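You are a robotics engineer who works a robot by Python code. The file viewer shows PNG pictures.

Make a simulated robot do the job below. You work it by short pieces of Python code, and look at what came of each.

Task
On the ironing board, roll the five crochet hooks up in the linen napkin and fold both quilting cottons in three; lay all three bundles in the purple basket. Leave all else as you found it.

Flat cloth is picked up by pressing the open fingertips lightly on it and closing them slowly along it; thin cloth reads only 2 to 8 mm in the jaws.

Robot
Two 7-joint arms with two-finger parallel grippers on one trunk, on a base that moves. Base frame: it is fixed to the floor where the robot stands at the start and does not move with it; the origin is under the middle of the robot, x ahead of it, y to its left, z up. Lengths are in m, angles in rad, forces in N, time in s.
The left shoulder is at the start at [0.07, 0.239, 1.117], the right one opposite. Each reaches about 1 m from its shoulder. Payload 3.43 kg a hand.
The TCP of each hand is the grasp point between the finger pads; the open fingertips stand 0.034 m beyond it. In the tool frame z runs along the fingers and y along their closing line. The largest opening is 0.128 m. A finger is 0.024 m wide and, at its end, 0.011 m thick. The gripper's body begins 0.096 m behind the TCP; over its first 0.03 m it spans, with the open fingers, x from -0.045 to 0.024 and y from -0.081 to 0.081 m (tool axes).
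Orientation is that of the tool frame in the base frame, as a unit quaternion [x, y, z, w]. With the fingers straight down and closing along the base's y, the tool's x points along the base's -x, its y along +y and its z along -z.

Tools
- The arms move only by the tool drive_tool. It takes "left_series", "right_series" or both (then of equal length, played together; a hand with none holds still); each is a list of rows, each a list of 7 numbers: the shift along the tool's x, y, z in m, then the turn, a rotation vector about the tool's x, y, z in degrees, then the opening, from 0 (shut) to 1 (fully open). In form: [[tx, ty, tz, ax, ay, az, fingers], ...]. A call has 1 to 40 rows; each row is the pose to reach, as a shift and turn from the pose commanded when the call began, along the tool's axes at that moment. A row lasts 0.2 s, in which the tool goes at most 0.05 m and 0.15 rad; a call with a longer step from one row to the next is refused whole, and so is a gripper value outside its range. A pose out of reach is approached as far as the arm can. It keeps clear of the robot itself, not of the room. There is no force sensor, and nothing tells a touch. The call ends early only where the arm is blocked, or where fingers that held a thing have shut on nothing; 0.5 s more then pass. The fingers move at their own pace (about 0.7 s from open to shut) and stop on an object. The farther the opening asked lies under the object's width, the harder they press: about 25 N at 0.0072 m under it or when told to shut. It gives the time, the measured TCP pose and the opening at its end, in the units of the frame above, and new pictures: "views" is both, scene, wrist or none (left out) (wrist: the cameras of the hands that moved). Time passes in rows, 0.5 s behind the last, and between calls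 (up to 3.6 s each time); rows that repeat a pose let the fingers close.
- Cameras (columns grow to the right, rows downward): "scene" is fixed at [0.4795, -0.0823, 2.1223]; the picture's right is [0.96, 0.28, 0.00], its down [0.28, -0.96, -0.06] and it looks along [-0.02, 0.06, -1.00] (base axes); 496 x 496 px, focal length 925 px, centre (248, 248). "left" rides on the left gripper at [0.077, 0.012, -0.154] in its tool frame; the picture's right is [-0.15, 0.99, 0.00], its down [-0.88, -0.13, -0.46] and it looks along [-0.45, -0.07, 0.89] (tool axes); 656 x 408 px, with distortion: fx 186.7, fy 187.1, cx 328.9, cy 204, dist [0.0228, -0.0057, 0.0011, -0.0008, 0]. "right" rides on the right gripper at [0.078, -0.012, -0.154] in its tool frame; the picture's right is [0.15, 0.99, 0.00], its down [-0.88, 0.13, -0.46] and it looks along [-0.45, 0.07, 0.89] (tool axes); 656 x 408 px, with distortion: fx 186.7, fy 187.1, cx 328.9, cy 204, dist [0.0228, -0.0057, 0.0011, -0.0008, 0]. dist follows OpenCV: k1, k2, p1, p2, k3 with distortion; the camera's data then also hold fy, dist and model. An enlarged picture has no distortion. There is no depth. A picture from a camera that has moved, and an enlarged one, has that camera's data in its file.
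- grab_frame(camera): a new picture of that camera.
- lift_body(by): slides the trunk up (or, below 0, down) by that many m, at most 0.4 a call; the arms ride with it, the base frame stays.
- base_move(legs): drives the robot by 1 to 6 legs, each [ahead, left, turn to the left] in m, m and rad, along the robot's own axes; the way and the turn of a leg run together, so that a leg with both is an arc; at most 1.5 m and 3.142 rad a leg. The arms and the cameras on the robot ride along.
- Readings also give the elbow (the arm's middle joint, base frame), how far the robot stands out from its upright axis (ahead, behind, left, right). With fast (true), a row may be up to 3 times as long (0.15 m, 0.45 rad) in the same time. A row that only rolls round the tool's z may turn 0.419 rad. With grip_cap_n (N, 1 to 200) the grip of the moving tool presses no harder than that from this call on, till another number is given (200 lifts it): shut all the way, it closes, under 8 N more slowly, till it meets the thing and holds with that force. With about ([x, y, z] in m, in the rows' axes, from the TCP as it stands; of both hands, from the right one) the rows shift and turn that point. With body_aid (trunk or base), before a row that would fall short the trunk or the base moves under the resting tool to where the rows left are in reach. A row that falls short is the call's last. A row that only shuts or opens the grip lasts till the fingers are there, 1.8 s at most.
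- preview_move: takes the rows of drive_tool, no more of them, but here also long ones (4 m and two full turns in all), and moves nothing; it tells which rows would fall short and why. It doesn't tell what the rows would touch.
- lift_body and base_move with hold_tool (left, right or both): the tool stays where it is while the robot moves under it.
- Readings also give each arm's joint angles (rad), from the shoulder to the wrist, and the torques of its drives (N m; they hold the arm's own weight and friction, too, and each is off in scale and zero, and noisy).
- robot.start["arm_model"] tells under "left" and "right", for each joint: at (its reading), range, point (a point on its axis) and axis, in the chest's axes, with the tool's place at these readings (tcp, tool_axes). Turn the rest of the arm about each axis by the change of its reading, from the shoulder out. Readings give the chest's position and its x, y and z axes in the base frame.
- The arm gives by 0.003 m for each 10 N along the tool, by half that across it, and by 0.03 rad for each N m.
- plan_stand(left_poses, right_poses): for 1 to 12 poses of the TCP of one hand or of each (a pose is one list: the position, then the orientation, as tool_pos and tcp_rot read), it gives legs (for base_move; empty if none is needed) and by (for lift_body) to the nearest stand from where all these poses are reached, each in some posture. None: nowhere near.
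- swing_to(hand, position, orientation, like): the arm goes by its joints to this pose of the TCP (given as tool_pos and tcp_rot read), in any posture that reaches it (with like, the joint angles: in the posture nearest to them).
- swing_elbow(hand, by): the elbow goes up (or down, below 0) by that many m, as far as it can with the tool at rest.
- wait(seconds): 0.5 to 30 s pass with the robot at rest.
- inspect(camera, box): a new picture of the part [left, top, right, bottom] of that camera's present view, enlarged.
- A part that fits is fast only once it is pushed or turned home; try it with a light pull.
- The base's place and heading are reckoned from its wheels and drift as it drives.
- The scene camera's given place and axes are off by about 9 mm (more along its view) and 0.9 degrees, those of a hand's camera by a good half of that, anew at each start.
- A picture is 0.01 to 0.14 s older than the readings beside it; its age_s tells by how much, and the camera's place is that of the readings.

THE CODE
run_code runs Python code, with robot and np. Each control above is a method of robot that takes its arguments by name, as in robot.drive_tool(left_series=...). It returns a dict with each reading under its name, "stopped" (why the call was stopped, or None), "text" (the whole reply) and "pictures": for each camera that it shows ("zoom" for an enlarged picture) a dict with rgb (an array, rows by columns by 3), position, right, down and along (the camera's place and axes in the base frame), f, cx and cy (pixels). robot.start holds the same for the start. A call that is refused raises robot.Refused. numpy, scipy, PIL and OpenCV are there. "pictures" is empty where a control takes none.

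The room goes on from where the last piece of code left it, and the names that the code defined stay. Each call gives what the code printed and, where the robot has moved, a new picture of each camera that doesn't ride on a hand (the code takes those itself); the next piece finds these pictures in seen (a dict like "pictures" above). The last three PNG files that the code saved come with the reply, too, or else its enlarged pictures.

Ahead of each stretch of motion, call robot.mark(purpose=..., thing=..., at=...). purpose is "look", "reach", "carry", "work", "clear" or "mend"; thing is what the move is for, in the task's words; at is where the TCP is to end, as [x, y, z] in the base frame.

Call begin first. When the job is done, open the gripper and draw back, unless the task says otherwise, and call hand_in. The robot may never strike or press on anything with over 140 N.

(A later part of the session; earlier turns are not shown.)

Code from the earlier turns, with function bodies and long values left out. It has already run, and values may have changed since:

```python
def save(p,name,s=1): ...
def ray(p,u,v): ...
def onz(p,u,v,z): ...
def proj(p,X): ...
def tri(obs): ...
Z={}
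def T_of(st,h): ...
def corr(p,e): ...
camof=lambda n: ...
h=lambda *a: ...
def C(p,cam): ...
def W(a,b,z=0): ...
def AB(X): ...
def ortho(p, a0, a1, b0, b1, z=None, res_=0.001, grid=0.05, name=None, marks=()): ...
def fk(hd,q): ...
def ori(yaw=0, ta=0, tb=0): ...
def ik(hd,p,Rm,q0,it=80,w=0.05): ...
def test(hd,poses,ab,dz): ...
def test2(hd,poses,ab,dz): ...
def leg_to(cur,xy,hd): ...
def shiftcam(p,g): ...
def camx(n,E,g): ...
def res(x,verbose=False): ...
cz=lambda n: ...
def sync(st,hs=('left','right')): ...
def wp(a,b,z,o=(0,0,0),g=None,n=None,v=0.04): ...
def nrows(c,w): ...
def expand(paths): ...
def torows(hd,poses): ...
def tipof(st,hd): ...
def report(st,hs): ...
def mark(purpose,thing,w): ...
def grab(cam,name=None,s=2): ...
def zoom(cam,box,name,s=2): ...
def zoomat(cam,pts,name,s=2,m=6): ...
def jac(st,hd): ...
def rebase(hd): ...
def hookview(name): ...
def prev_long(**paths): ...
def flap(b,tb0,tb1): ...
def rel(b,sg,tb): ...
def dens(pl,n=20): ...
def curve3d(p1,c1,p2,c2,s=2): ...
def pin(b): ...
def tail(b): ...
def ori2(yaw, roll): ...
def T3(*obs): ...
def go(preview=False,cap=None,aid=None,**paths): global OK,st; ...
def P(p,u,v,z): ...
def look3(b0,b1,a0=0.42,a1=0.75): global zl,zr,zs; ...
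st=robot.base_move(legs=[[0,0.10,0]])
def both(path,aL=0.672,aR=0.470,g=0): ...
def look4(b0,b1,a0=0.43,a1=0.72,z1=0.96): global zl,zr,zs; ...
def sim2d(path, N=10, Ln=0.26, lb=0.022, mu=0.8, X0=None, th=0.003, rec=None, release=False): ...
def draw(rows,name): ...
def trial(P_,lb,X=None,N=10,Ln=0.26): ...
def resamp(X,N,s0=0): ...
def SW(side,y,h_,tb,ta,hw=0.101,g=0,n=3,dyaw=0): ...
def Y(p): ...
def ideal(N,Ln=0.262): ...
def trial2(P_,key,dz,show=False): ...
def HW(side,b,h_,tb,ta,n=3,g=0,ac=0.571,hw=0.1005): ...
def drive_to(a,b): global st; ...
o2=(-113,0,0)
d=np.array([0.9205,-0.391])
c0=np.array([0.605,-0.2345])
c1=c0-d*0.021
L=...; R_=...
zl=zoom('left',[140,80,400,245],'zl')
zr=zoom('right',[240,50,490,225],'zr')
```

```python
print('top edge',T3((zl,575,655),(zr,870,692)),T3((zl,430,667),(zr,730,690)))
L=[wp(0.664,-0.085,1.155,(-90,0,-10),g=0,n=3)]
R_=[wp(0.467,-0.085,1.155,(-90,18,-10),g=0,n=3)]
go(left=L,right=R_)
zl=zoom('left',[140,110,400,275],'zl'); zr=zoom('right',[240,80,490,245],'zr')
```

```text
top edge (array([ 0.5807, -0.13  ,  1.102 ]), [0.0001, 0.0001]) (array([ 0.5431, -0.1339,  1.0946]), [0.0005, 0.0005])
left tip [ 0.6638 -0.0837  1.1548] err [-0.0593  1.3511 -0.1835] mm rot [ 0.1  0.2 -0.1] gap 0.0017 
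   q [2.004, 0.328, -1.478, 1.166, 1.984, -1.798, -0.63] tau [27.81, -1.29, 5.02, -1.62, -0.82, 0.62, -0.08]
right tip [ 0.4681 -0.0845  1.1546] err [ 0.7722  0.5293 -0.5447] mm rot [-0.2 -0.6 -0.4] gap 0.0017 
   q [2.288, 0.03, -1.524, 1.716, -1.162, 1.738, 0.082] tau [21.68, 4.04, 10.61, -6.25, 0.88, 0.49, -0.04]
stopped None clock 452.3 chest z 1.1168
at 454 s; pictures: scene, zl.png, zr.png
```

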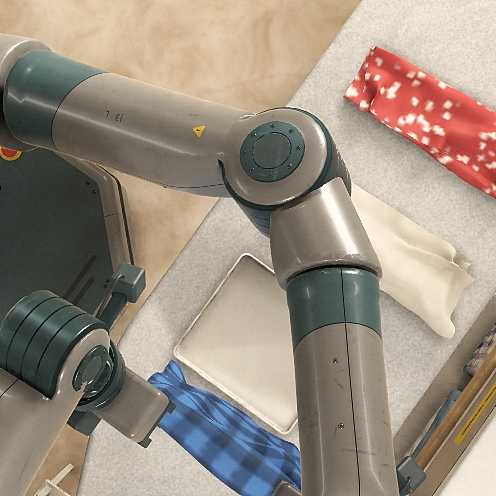

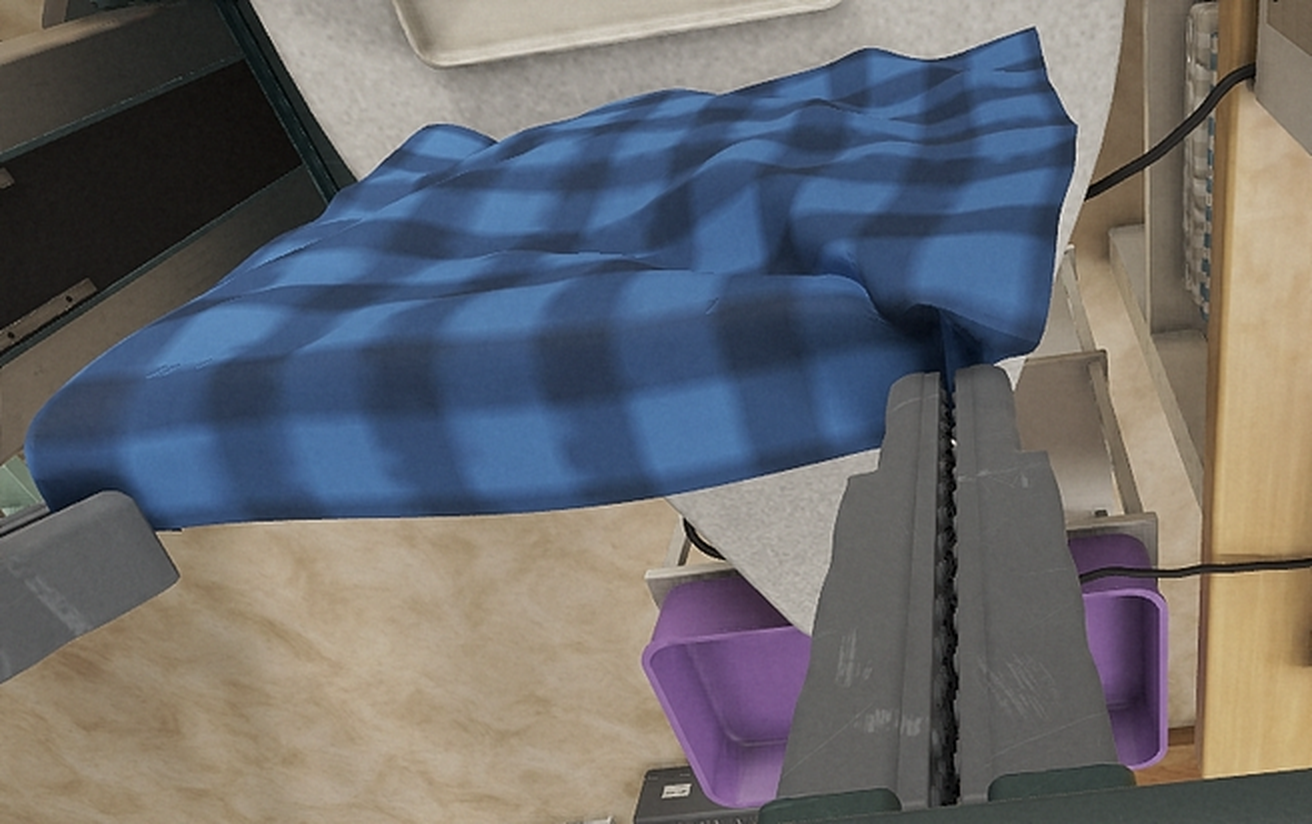

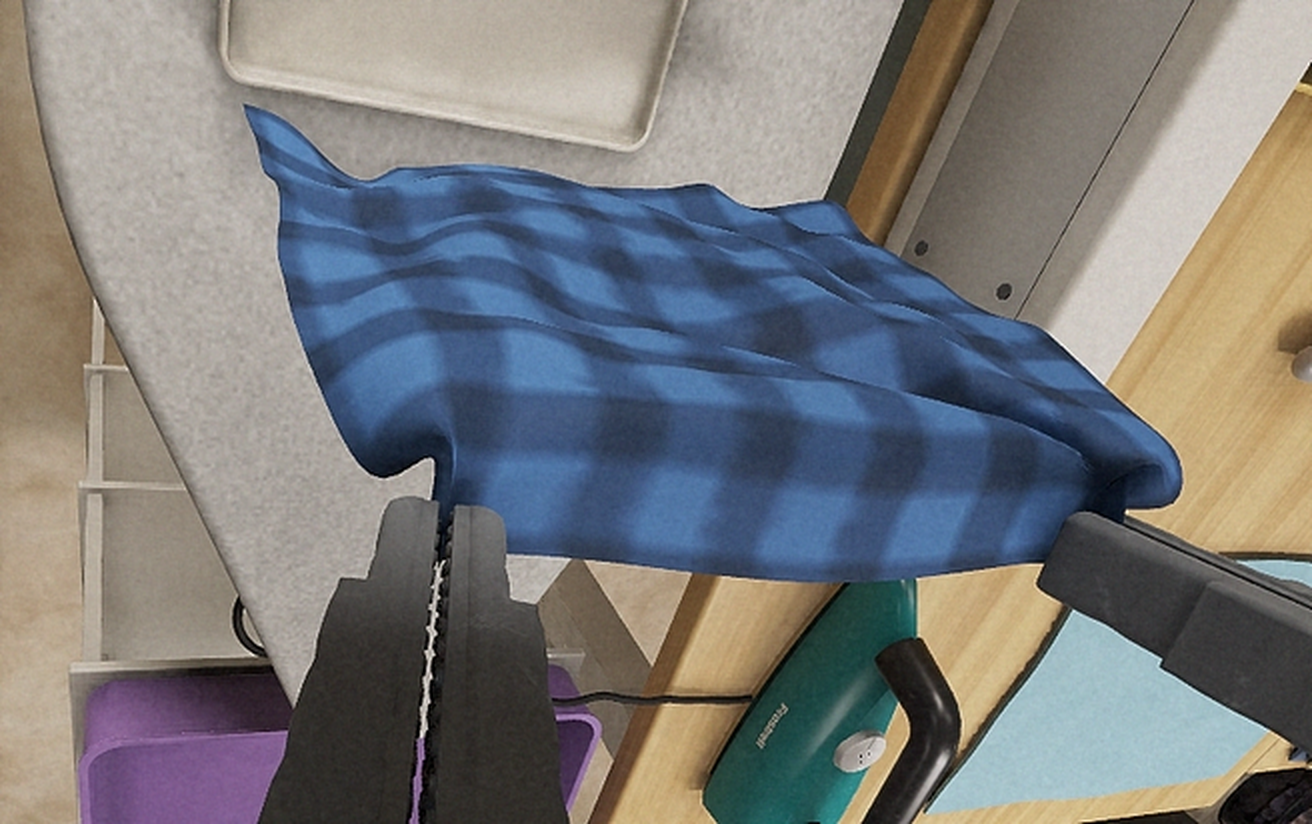

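```python
print('NL',T3((zl,430,125),(zr,244,104)),'FL',T3((zl,1036,28),(zr,838,202)),T3((zl,870,48),(zr,710,184)))
print('far'); curve3d(zl,[(1047,75),(1077,128),(1070,190),(1052,280),(1035,350)],zr,[(838,202),(870,238),(950,285),(1000,315),(1040,325),(1100,385),(1160,440),(1182,480),(1175,505),(1125,510)])
print('near'); curve3d(zl,[(375,170),(320,220),(230,270),(150,325),(60,390),(27,440)],zr,[(244,104),(262,165),(278,195),(280,260),(297,330),(325,400),(360,462),(385,477),(435,458)])
ps=grab('scene'); print(P(ps,2*172,2*360,0.93))
```

```text
NL (array([ 0.4507, -0.0541,  0.9162]), [0.0069, 0.0069]) FL (array([ 0.7037, -0.0491,  0.9452]), [0.0065, 0.0065]) (array([ 0.6412, -0.0496,  0.939 ]), [0.0049, 0.0049])
far
[ 0.6999 -0.0495  1.0312] [0.0001, 0.0001]
[ 0.7022 -0.0496  1.0815] [0.0002, 0.0002]
[ 0.6965 -0.0535  1.1119] [0.0, 0.0]
[ 0.6883 -0.0584  1.1461] [0.0, 0.0]
[ 0.683  -0.0694  1.1541] [0.0, 0.0]
near
[ 0.4547 -0.0605  0.9739] [0.0001, 0.0001]
[ 0.4517 -0.064   1.0119] [0.0001, 0.0001]
[ 0.4471 -0.0618  1.0544] [0.0001, 0.0001]
[ 0.4452 -0.0614  1.0886] [0.0002, 0.0002]
[ 0.4451 -0.0613  1.1222] [0.0001, 0.0001]
[ 0.4481 -0.0646  1.1396] [0.0001, 0.0001]
[ 0.454  -0.0448  0.93  ]
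at 454 s; pictures: none, as the robot has not moved
```

```python
pth=[(-0.103,0.232,-12,18,3),(-0.16,0.205,-15,16,3),(-0.222,0.178,-18,14,3),(-0.243,0.15,-20,12,2),(-0.225,0.118,-20,12,2)]
R_=[HW(-1,b,h_,tb,ta,n,ac=0.563,hw=0.0955) for b,h_,tb,ta,n in pth]; L=[HW(1,b,h_-0.004,tb,0,n,ac=0.563,hw=0.0955) for b,h_,tb,ta,n in pth]
mark('work','blue quilting cotton',L[-1])
prev_long(left=L,right=R_)
go(left=L,right=R_)
def look5(b0,b1,a0=0.41,a1=0.72,z1=0.93):
    global zl,zr
    pts=[(a,b,0.88) for a in (a0,a1) for b in (b0,b1)]+[(a0,b0,z1),(a1,b0,z1)]
    zl=zoomat('left',pts,'zl',m=3); zr=zoomat('right',pts,'zr',m=3)
look5(-0.23,-0.05,z1=0.95)
```

```text
every row is in reach
left tip [ 0.6587 -0.2248  0.9939] err [ 0.2495  0.1182 -0.0495] mm rot [0.2 0.  0.1] gap 0.0017 
   q [1.756, 0.244, -1.504, 1.365, 1.869, -1.401, -0.44] tau [28.62, -0.62, 6.75, -0.18, 0.16, 0.36, -0.07]
right tip [ 0.4672 -0.2247  0.998 ] err [-0.4183  0.2932 -0.0514] mm rot [ 0.  -0.2 -0.1] gap 0.0017 
   q [2.087, 0.227, -1.724, 2.094, -1.283, 1.689, 0.18] tau [23.17, 1.37, 10.16, -4.75, 0.12, 0.76, 0.04]
stopped None clock 458.0 chest z 1.1169
at 458 s; pictures: scene, zl.png, zr.png
```

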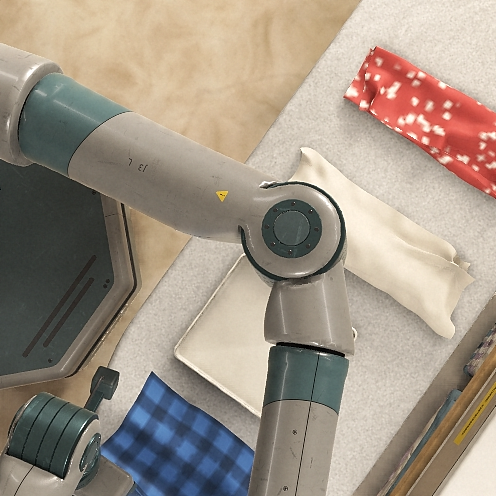

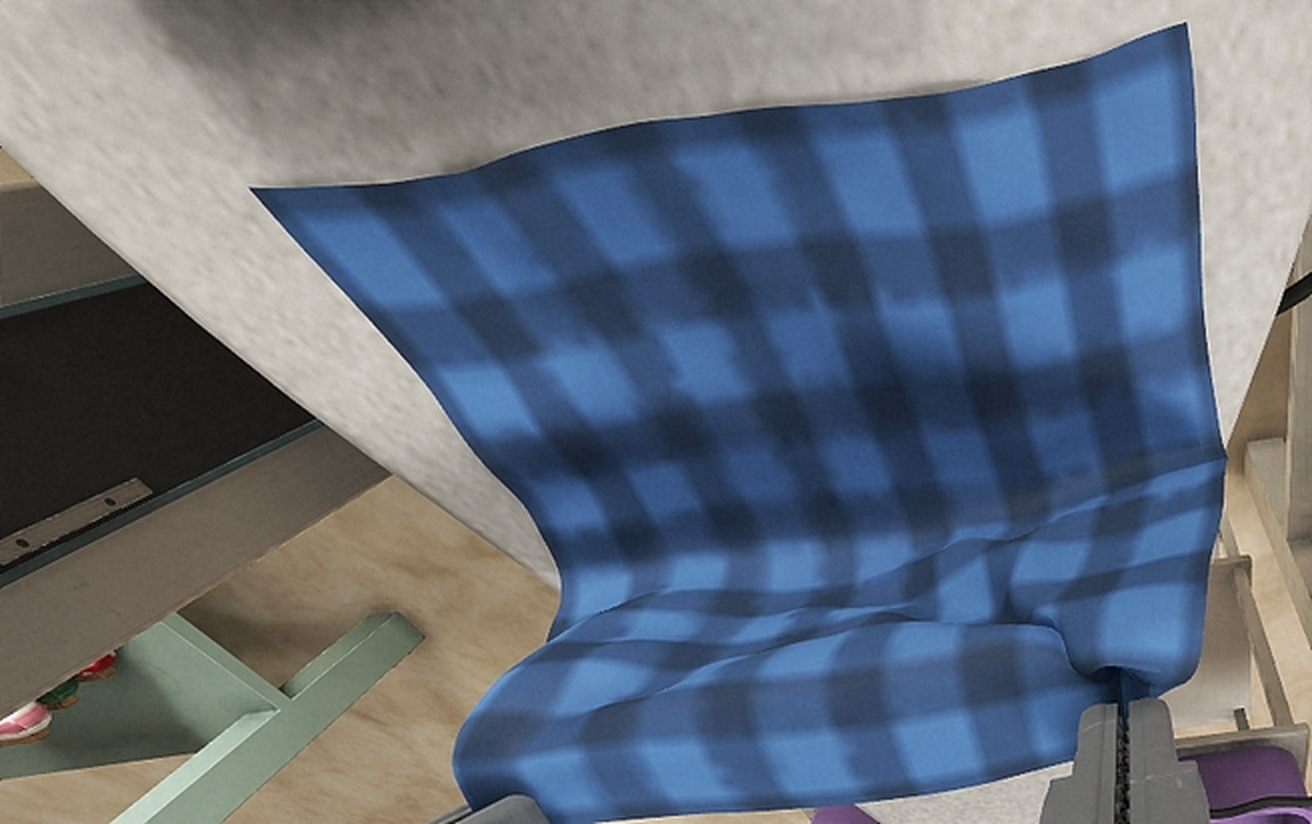

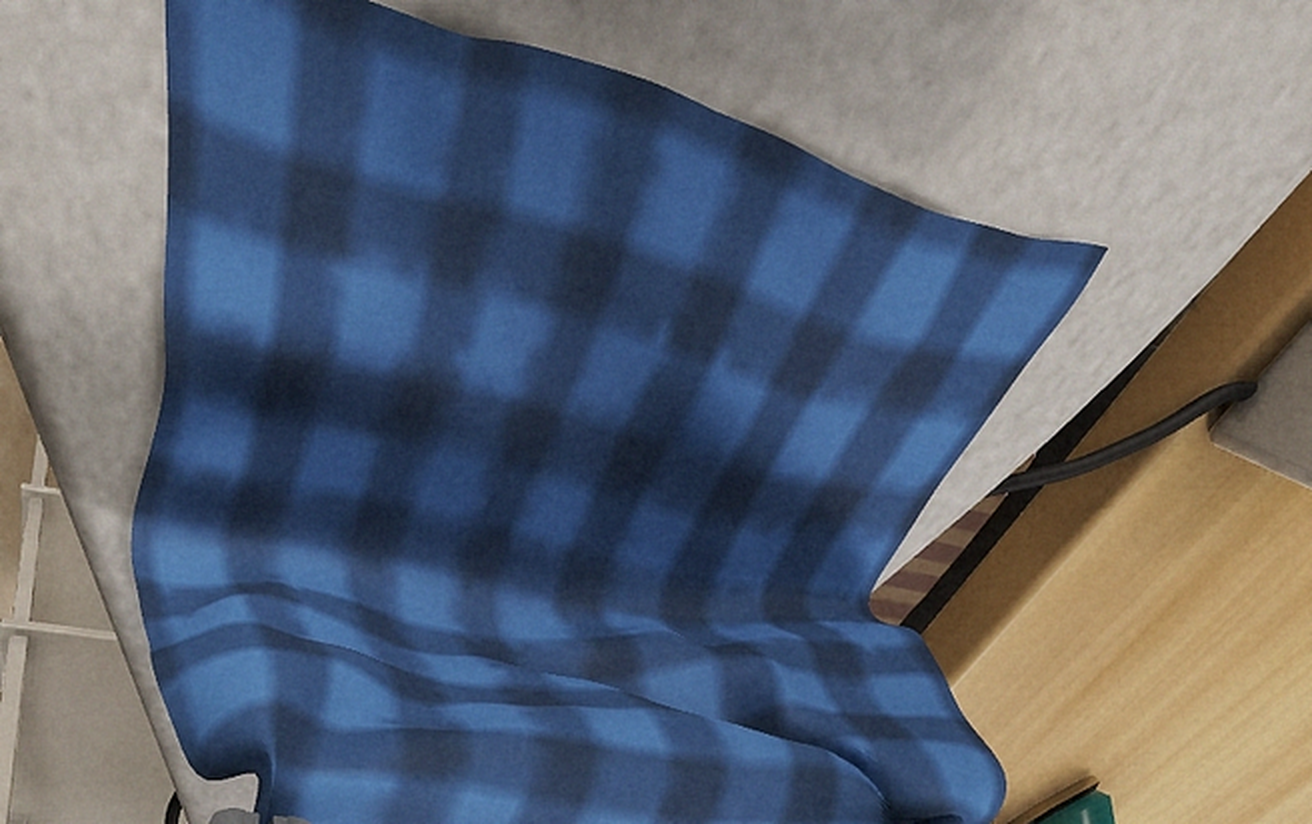

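```python
print('NL',P(zl,249,187,0.8795),'FL',T3((zl,1187,22),(zr,1107,247)))
print('free edge',[P(zl,*q,0.8795)[:2] for q in [(450,175),(640,122),(900,98),(1050,67)]])
print('near'); curve3d(zl,[(390,345),(460,440),(530,515),(562,575),(552,635),(500,680),(456,750)],zr,[(167,0),(167,200),(165,380),(145,465),(132,540),(142,610),(160,680),(190,765),(215,778),(255,772)])
print('far'); curve3d(zl,[(1197,200),(1205,330),(1218,430),(1226,462),(1218,530),(1205,600),(1195,675)],zr,[(1107,247),(1040,345),(980,430),(925,505),(880,580),(869,610),(890,625),(918,630),(950,695),(990,755),(1006,790),(995,820)])
```

```text
NL [ 0.4383 -0.0798  0.8795] FL (array([ 0.6995, -0.0856,  0.8776]), [0.0002, 0.0002])
free edge [array([ 0.494 , -0.0854]), array([ 0.5519, -0.0831]), array([ 0.6222, -0.0886]), array([ 0.663 , -0.0886])]
near
[ 0.4404 -0.1191  0.878 ] [0.0004, 0.0004]
[ 0.4429 -0.1477  0.8835] [0.0002, 0.0002]
[ 0.4423 -0.177   0.8795] [0.0002, 0.0002]
[ 0.4394 -0.1999  0.8833] [0.0001, 0.0001]
[ 0.4411 -0.2106  0.9094] [0.0, 0.0]
[ 0.4428 -0.2065  0.9417] [0.0002, 0.0002]
[ 0.4481 -0.2077  0.9761] [0.0002, 0.0002]
far
[ 0.6998 -0.1216  0.8791] [0.0001, 0.0001]
[ 0.7005 -0.1551  0.8788] [0.0, 0.0]
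[ 0.7031 -0.1863  0.8819] [0.0001, 0.0001]
[ 0.7019 -0.1862  0.9094] [0.0002, 0.0002]
[ 0.6944 -0.1916  0.9429] [0.0001, 0.0001]
[ 0.6862 -0.1942  0.9745] [0.0001, 0.0001]
[ 0.6805 -0.2036  0.9912] [0.0024, 0.0024]
at 458 s; pictures: none, as the robot has not moved
```

```python
C0=np.array([0.567,-0.085])
R_=[SW(-1,-0.09,0.114,-20,12,hw=0.0955,n=2),SW(-1,-0.038,0.085,-20,12,hw=0.0955,n=3)]
L=[SW(1,-0.092,0.106,-20,0,hw=0.0955,n=2),SW(1,-0.042,0.078,-20,0,hw=0.0955,n=3)]
go(left=L,right=R_)
look5(-0.20,-0.06,z1=0.92)
```

```text
left tip [ 0.6631 -0.1268  0.958 ] err [0.6714 0.1051 0.0505] mm rot [0.1 0.  0.1] gap 0.0017 
   q [1.702, 0.447, -1.513, 1.491, 1.848, -1.391, -0.525] tau [26.85, -1.4, 7.11, 0.86, 0.27, 0.34, 0.13]
right tip [ 0.4725 -0.1234  0.9652] err [ 0.9021 -0.3984  0.1486] mm rot [ 0.  -0.2 -0.1] gap 0.0017 
   q [2.03, -0.017, -1.745, 1.881, -1.306, 1.662, 0.211] tau [23.52, 4.12, 10.57, -4.36, 0.05, 0.75, 0.11]
stopped None clock 460.4 chest z 1.1167
at 460 s; pictures: scene, zl.png, zr.png
```

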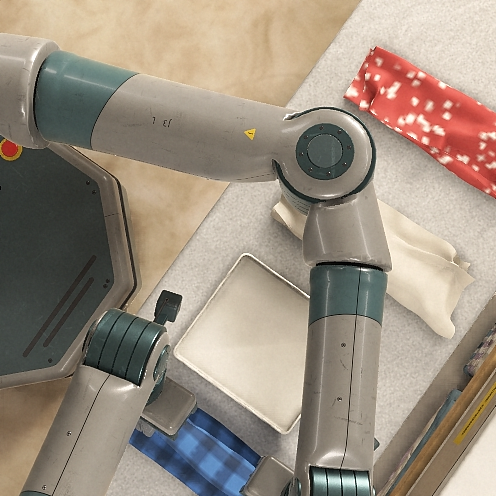

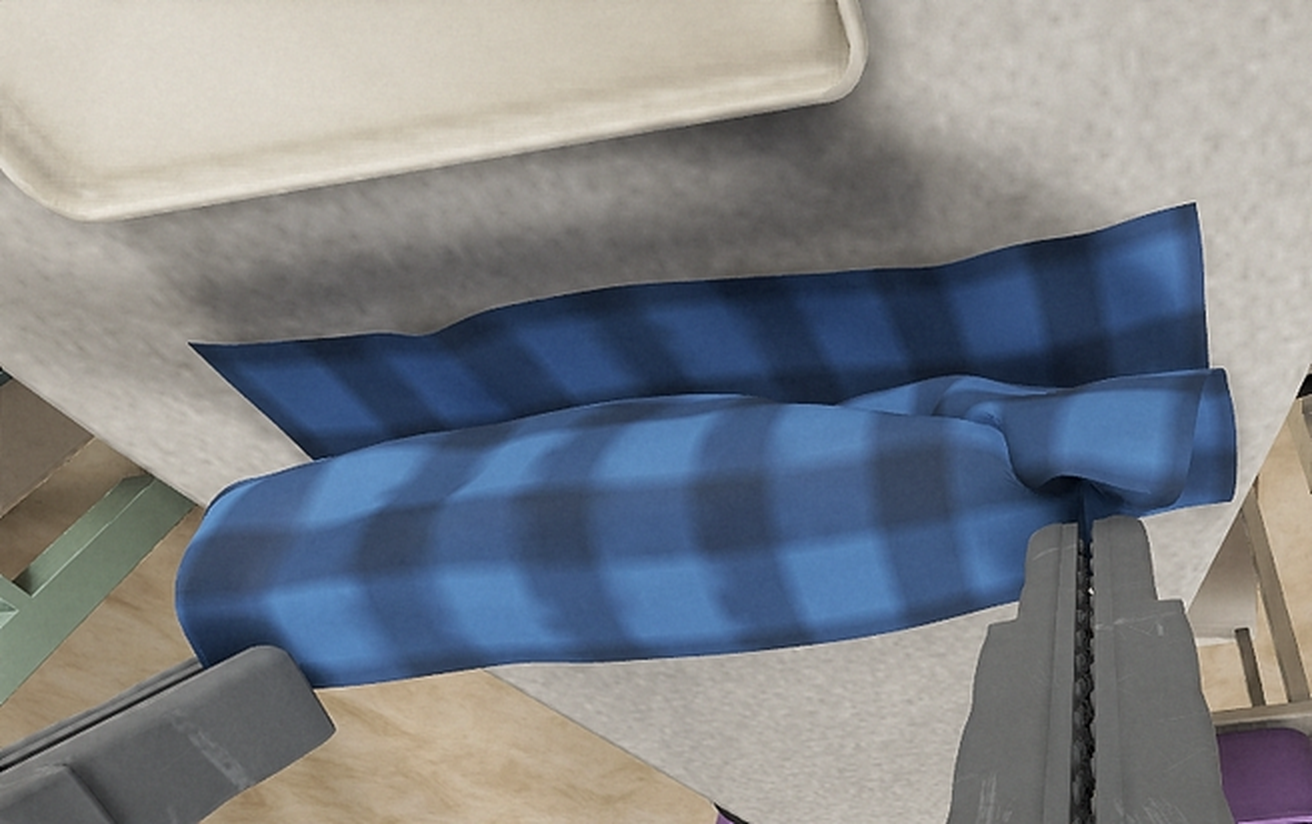

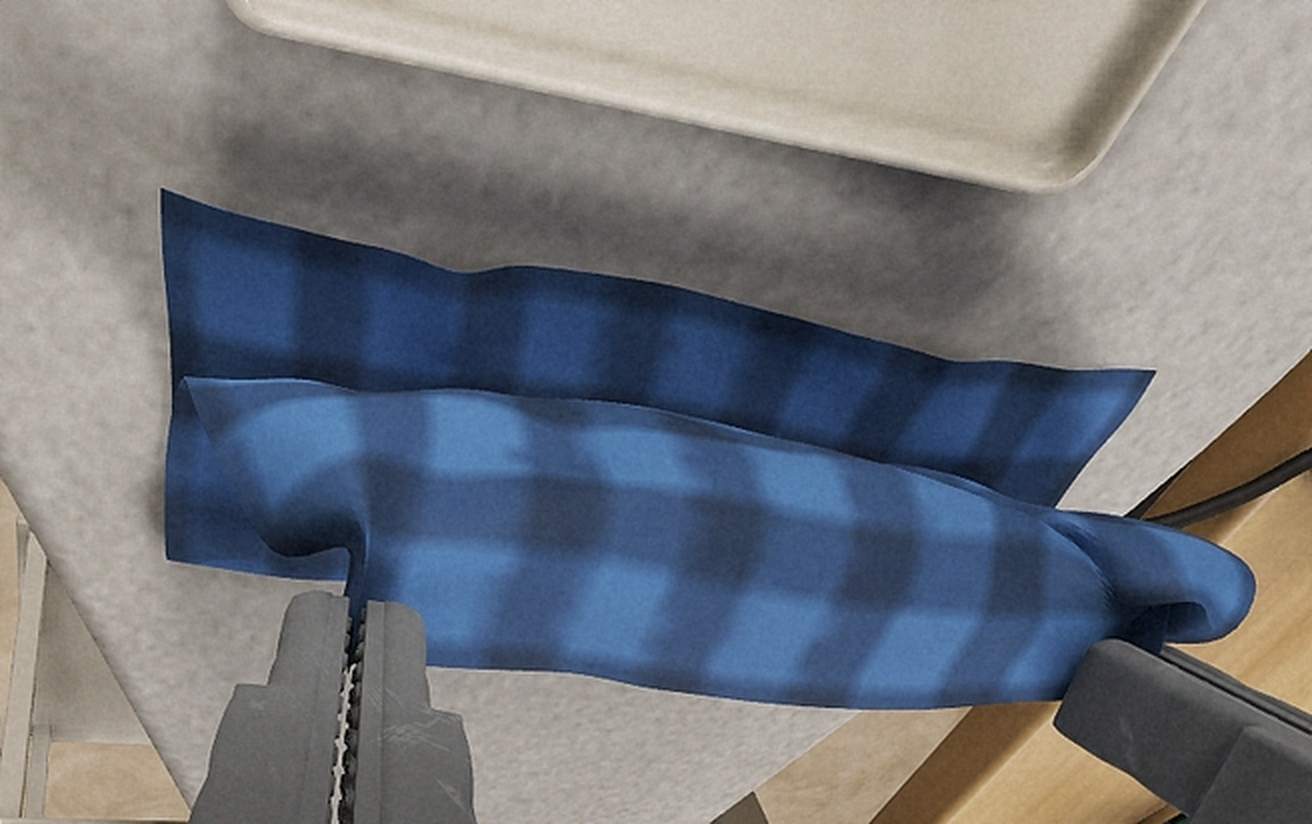

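```python
for z in (0.88,0.89,0.90,0.91):
    q=P(zr,166,558,z); q2=P(zl,1233,500,z); print(z,q,Y(q),q2,Y(q2))
zs=zoomat('scene',[(0.45,-0.20,0.88),(0.45,-0.07,0.88),(0.62,-0.20,0.88),(0.62,-0.07,0.88)],'zs',m=2)
ortho(grab('scene'),0.40,0.72,-0.26,0.0,0.89,0.0005,0.02,'a.png')
```

```text
0.88 [ 0.4427 -0.1732  0.88  ] -0.0882 [ 0.7063 -0.1797  0.88  ] -0.0947
0.89 [ 0.4421 -0.165   0.89  ] -0.08 [ 0.705 -0.171  0.89 ] -0.086
0.9 [ 0.4416 -0.1569  0.9   ] -0.0719 [ 0.7036 -0.1624  0.9   ] -0.0774
0.91 [ 0.441  -0.1487  0.91  ] -0.0637 [ 0.7022 -0.1537  0.91  ] -0.0687
at 460 s; pictures: zs.png, a.png
```

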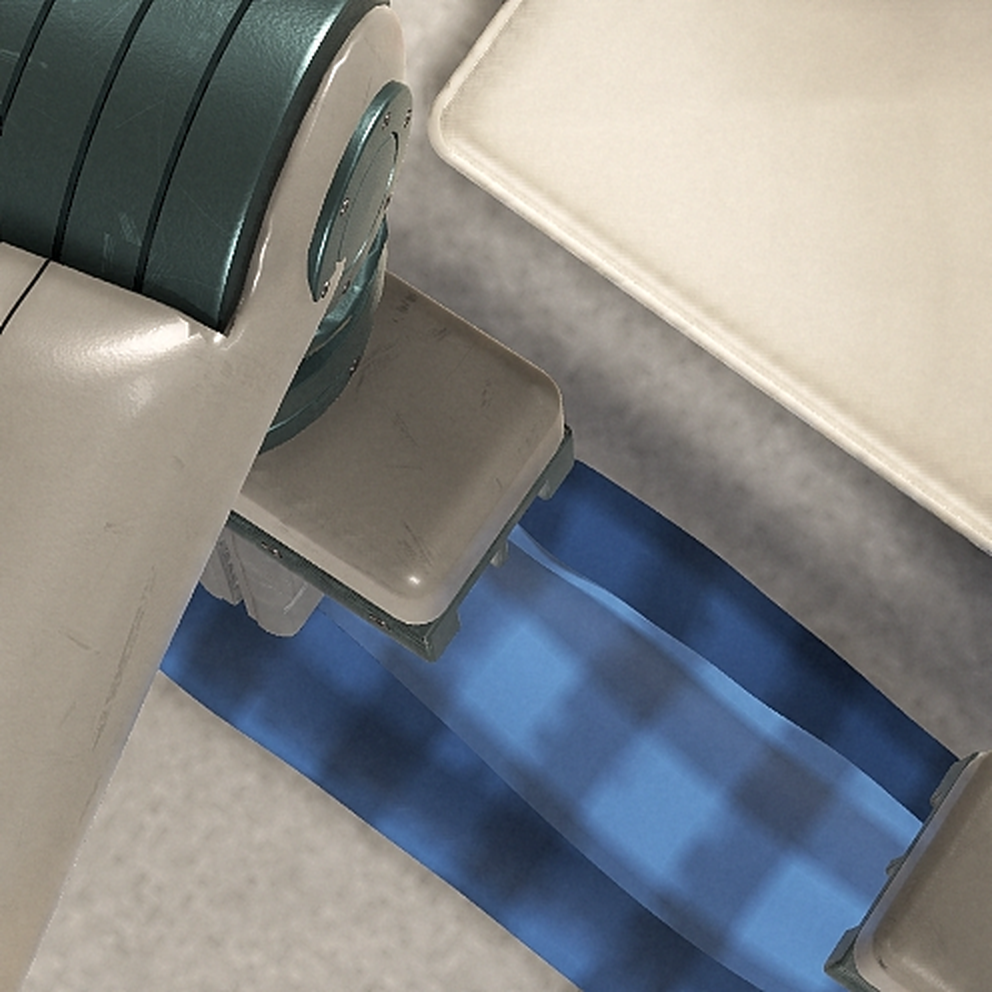

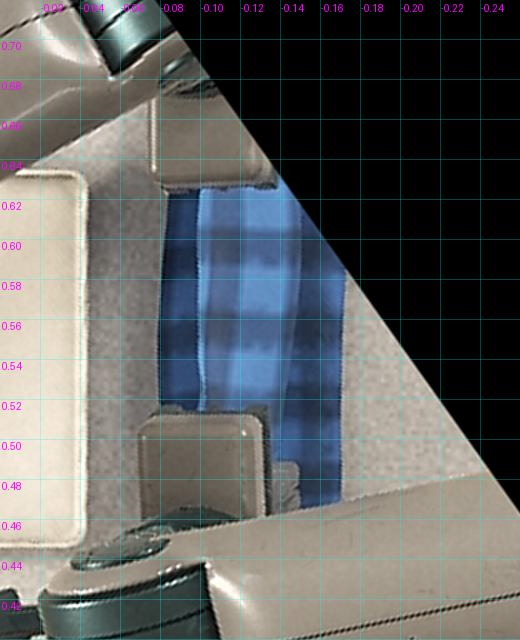

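```python
hw=0.0955
R_=[SW(-1,-0.026,0.057,-18,10,hw=hw,n=2),SW(-1,-0.058,0.044,-10,8,hw=hw,n=3),SW(-1,-0.082,0.022,0,6,hw=hw,n=2)]
L=[SW(1,-0.028,0.052,-18,0,hw=hw,n=2),SW(1,-0.060,0.041,-10,0,hw=hw,n=3),SW(1,-0.082,0.022,0,0,hw=hw,n=2)]
go(left=L,right=R_)
look5(-0.20,-0.06,z1=0.91)
ortho(grab('scene'),0.40,0.72,-0.26,0.0,0.89,0.0005,0.02,'a.png')
```

```text
left tip [ 0.6633 -0.1676  0.9026] err [ 0.7277 -0.6308  0.6   ] mm rot [ 0.1 -0.1  0.2] gap 0.0017 
   q [1.737, 0.176, -1.682, 1.34, 1.742, -1.527, -0.421] tau [27.75, -0.69, 6.13, 0.08, 0.04, 0.1, -0.01]
right tip [ 0.472  -0.1687  0.9021] err [ 0.4048 -1.6216  0.0863] mm rot [-0.2 -0.2 -0.3] gap 0.0017 
   q [1.873, 0.314, -1.74, 2.122, -1.473, 1.386, 0.22] tau [23.77, 0.76, 11.15, -3.95, 0.16, 0.24, 0.03]
stopped None clock 462.5 chest z 1.1172
at 463 s; pictures: scene, zl.png, zr.png, a.png
```

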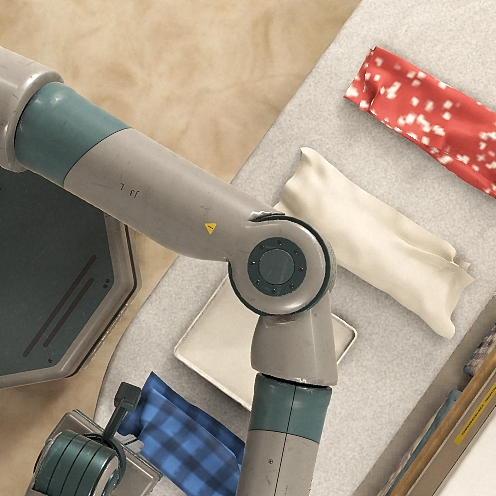

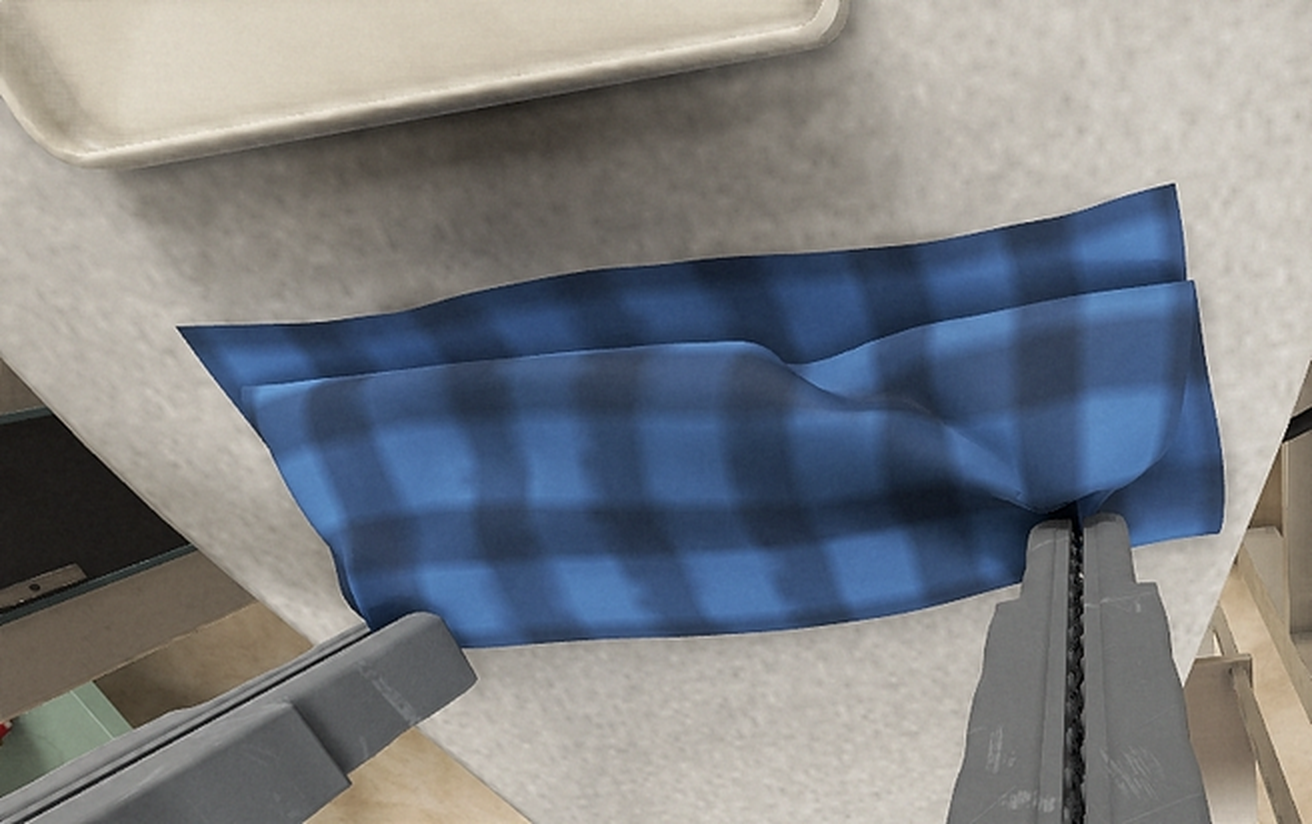

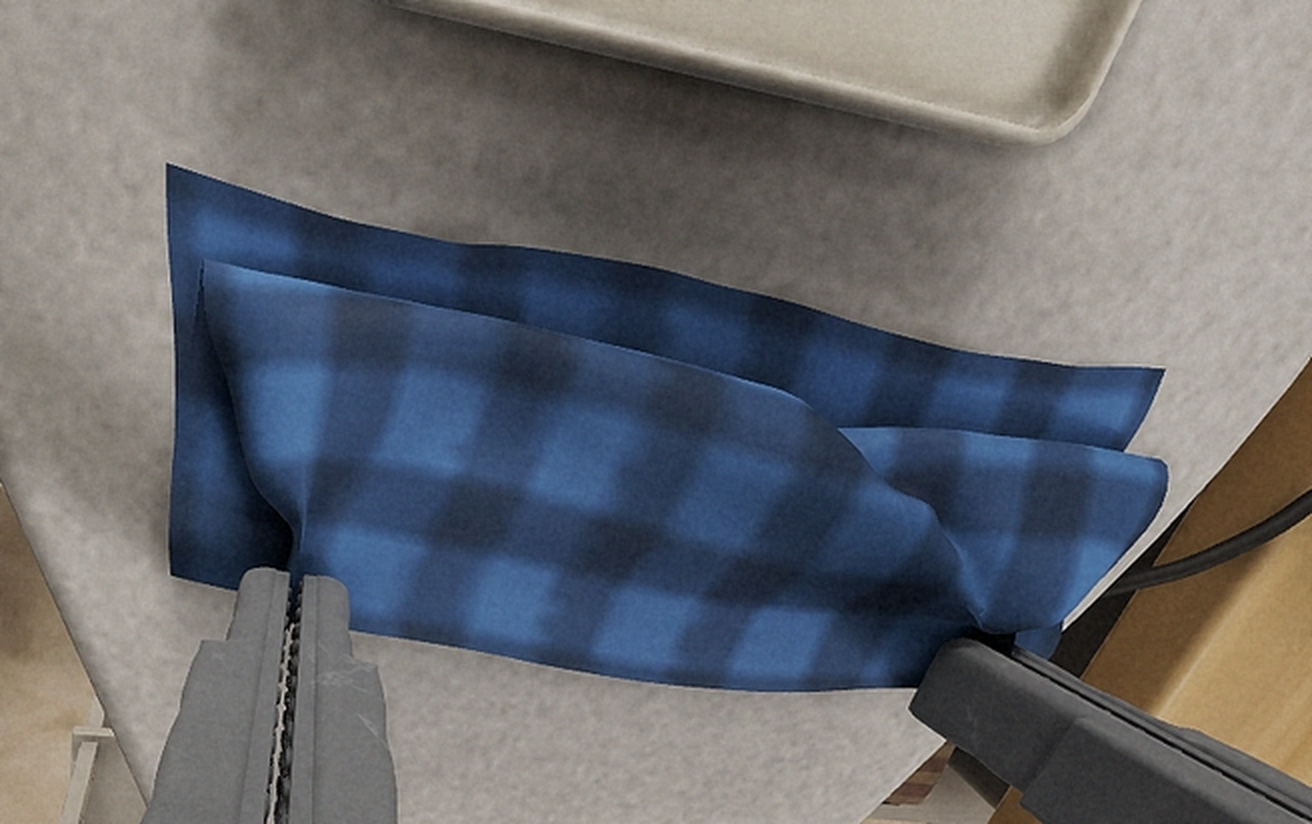

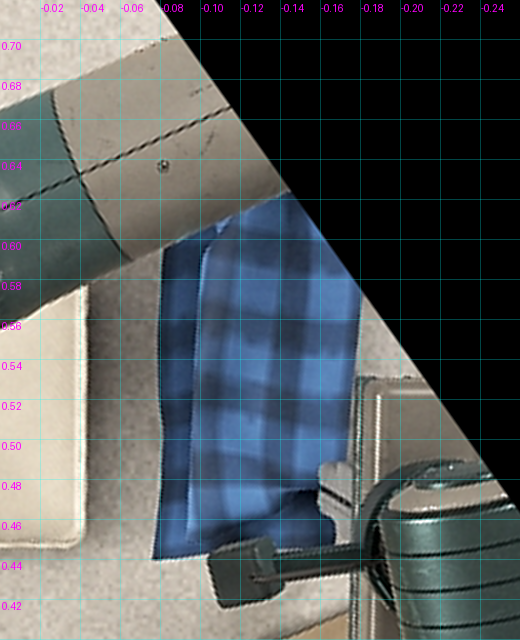

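```python
R_=[SW(-1,-0.077,0.018,0,4,hw=0.094,n=1),SW(-1,-0.077,0.018,0,4,hw=0.110,g=0.036,n=4),SW(-1,-0.077,0.06,0,5,hw=0.116,g=0.04,n=2),wp(0.455,-0.165,0.99,(0,5,0),g=0.05)]
L=[SW(1,-0.077,0.018,0,0,hw=0.094,n=1),SW(1,-0.077,0.018,0,0,hw=0.110,g=0.036,n=4),SW(1,-0.077,0.06,0,0,hw=0.116,g=0.04,n=2),wp(0.68,-0.165,0.99,(0,0,0),g=0.05)]
mark('clear','blue quilting cotton',L[-1])
prev_long(left=L,right=R_)
go(left=L,right=R_)
look5(-0.20,-0.06,z1=0.91)
ortho(grab('scene'),0.40,0.72,-0.26,0.0,0.89,0.0005,0.02,'a.png')
```

```text
every row is in reach
left tip [ 0.6808 -0.1655  0.9895] err [ 1.0005 -0.5023 -0.5   ] mm rot [ 0.2  0.3 -0.2] gap 0.0486 
   q [1.897, 0.133, -1.744, 1.19, 1.918, -1.576, 1.021] tau [28.38, 1.04, 5.76, -1.18, 0.16, 0.05, 0.04]
right tip [ 0.4549 -0.1656  0.9895] err [-0.1805 -0.5804 -0.4706] mm rot [-0.  -0.1 -0.2] gap 0.0496 
   q [1.885, 0.319, -1.496, 2.086, -1.316, 1.593, -1.358] tau [23.52, -0.45, 10.99, -3.89, 0.05, 0.23, 0.14]
stopped None clock 468.2 chest z 1.1173
at 468 s; pictures: scene, zl.png, zr.png, a.png
```

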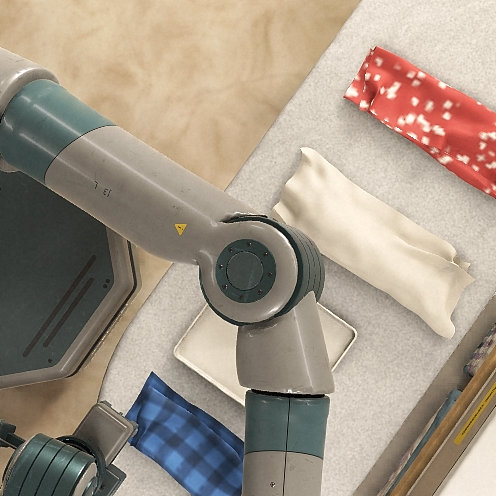

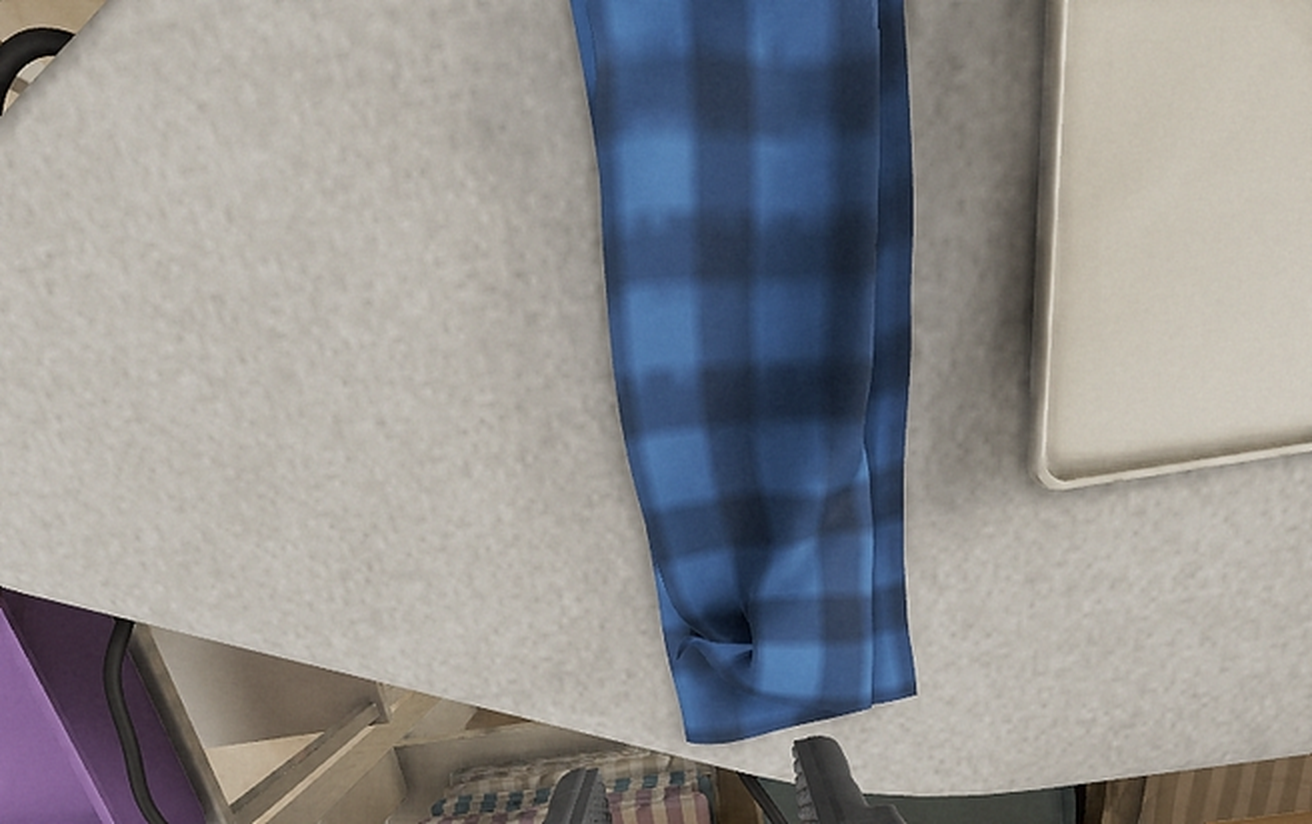

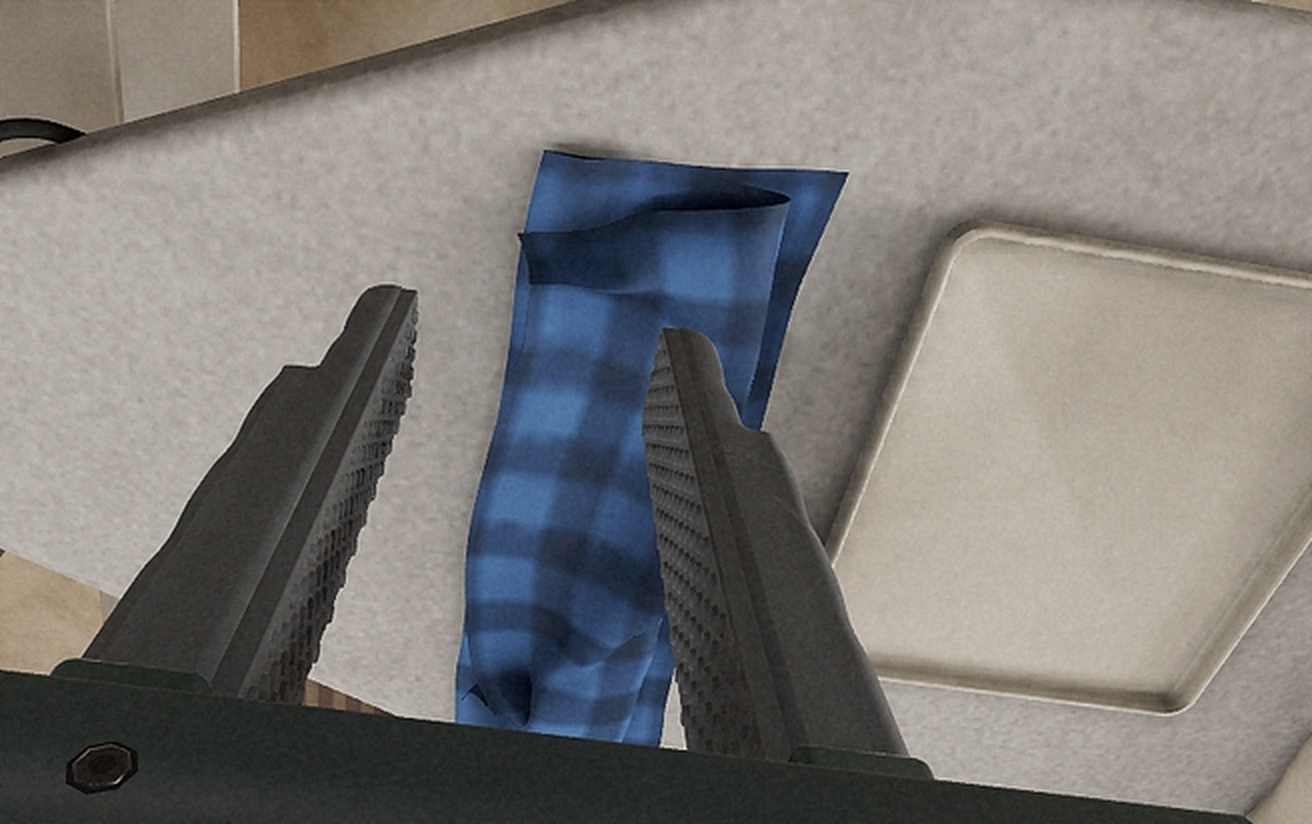

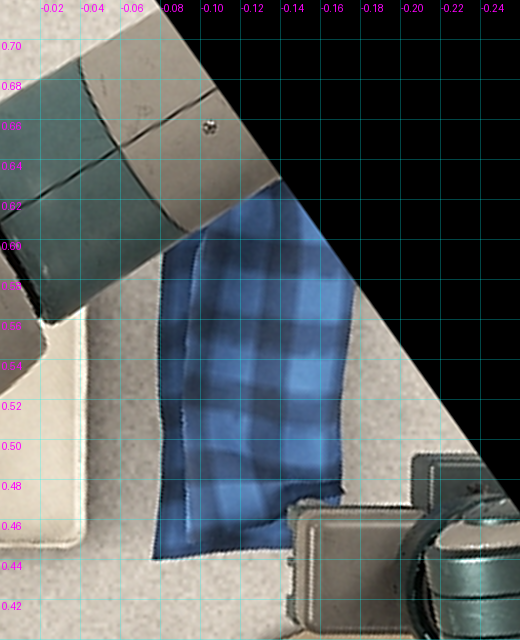

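```python
Z['blue_l']=zl; Z['blue_r']=zr
bl=zoom('left',[0,20,260,270],'bl'); br=zoom('right',[0,0,260,250],'br'); pr=grab('right','R')
```

```text
at 468 s; pictures: bl.png, br.png, R.png
```

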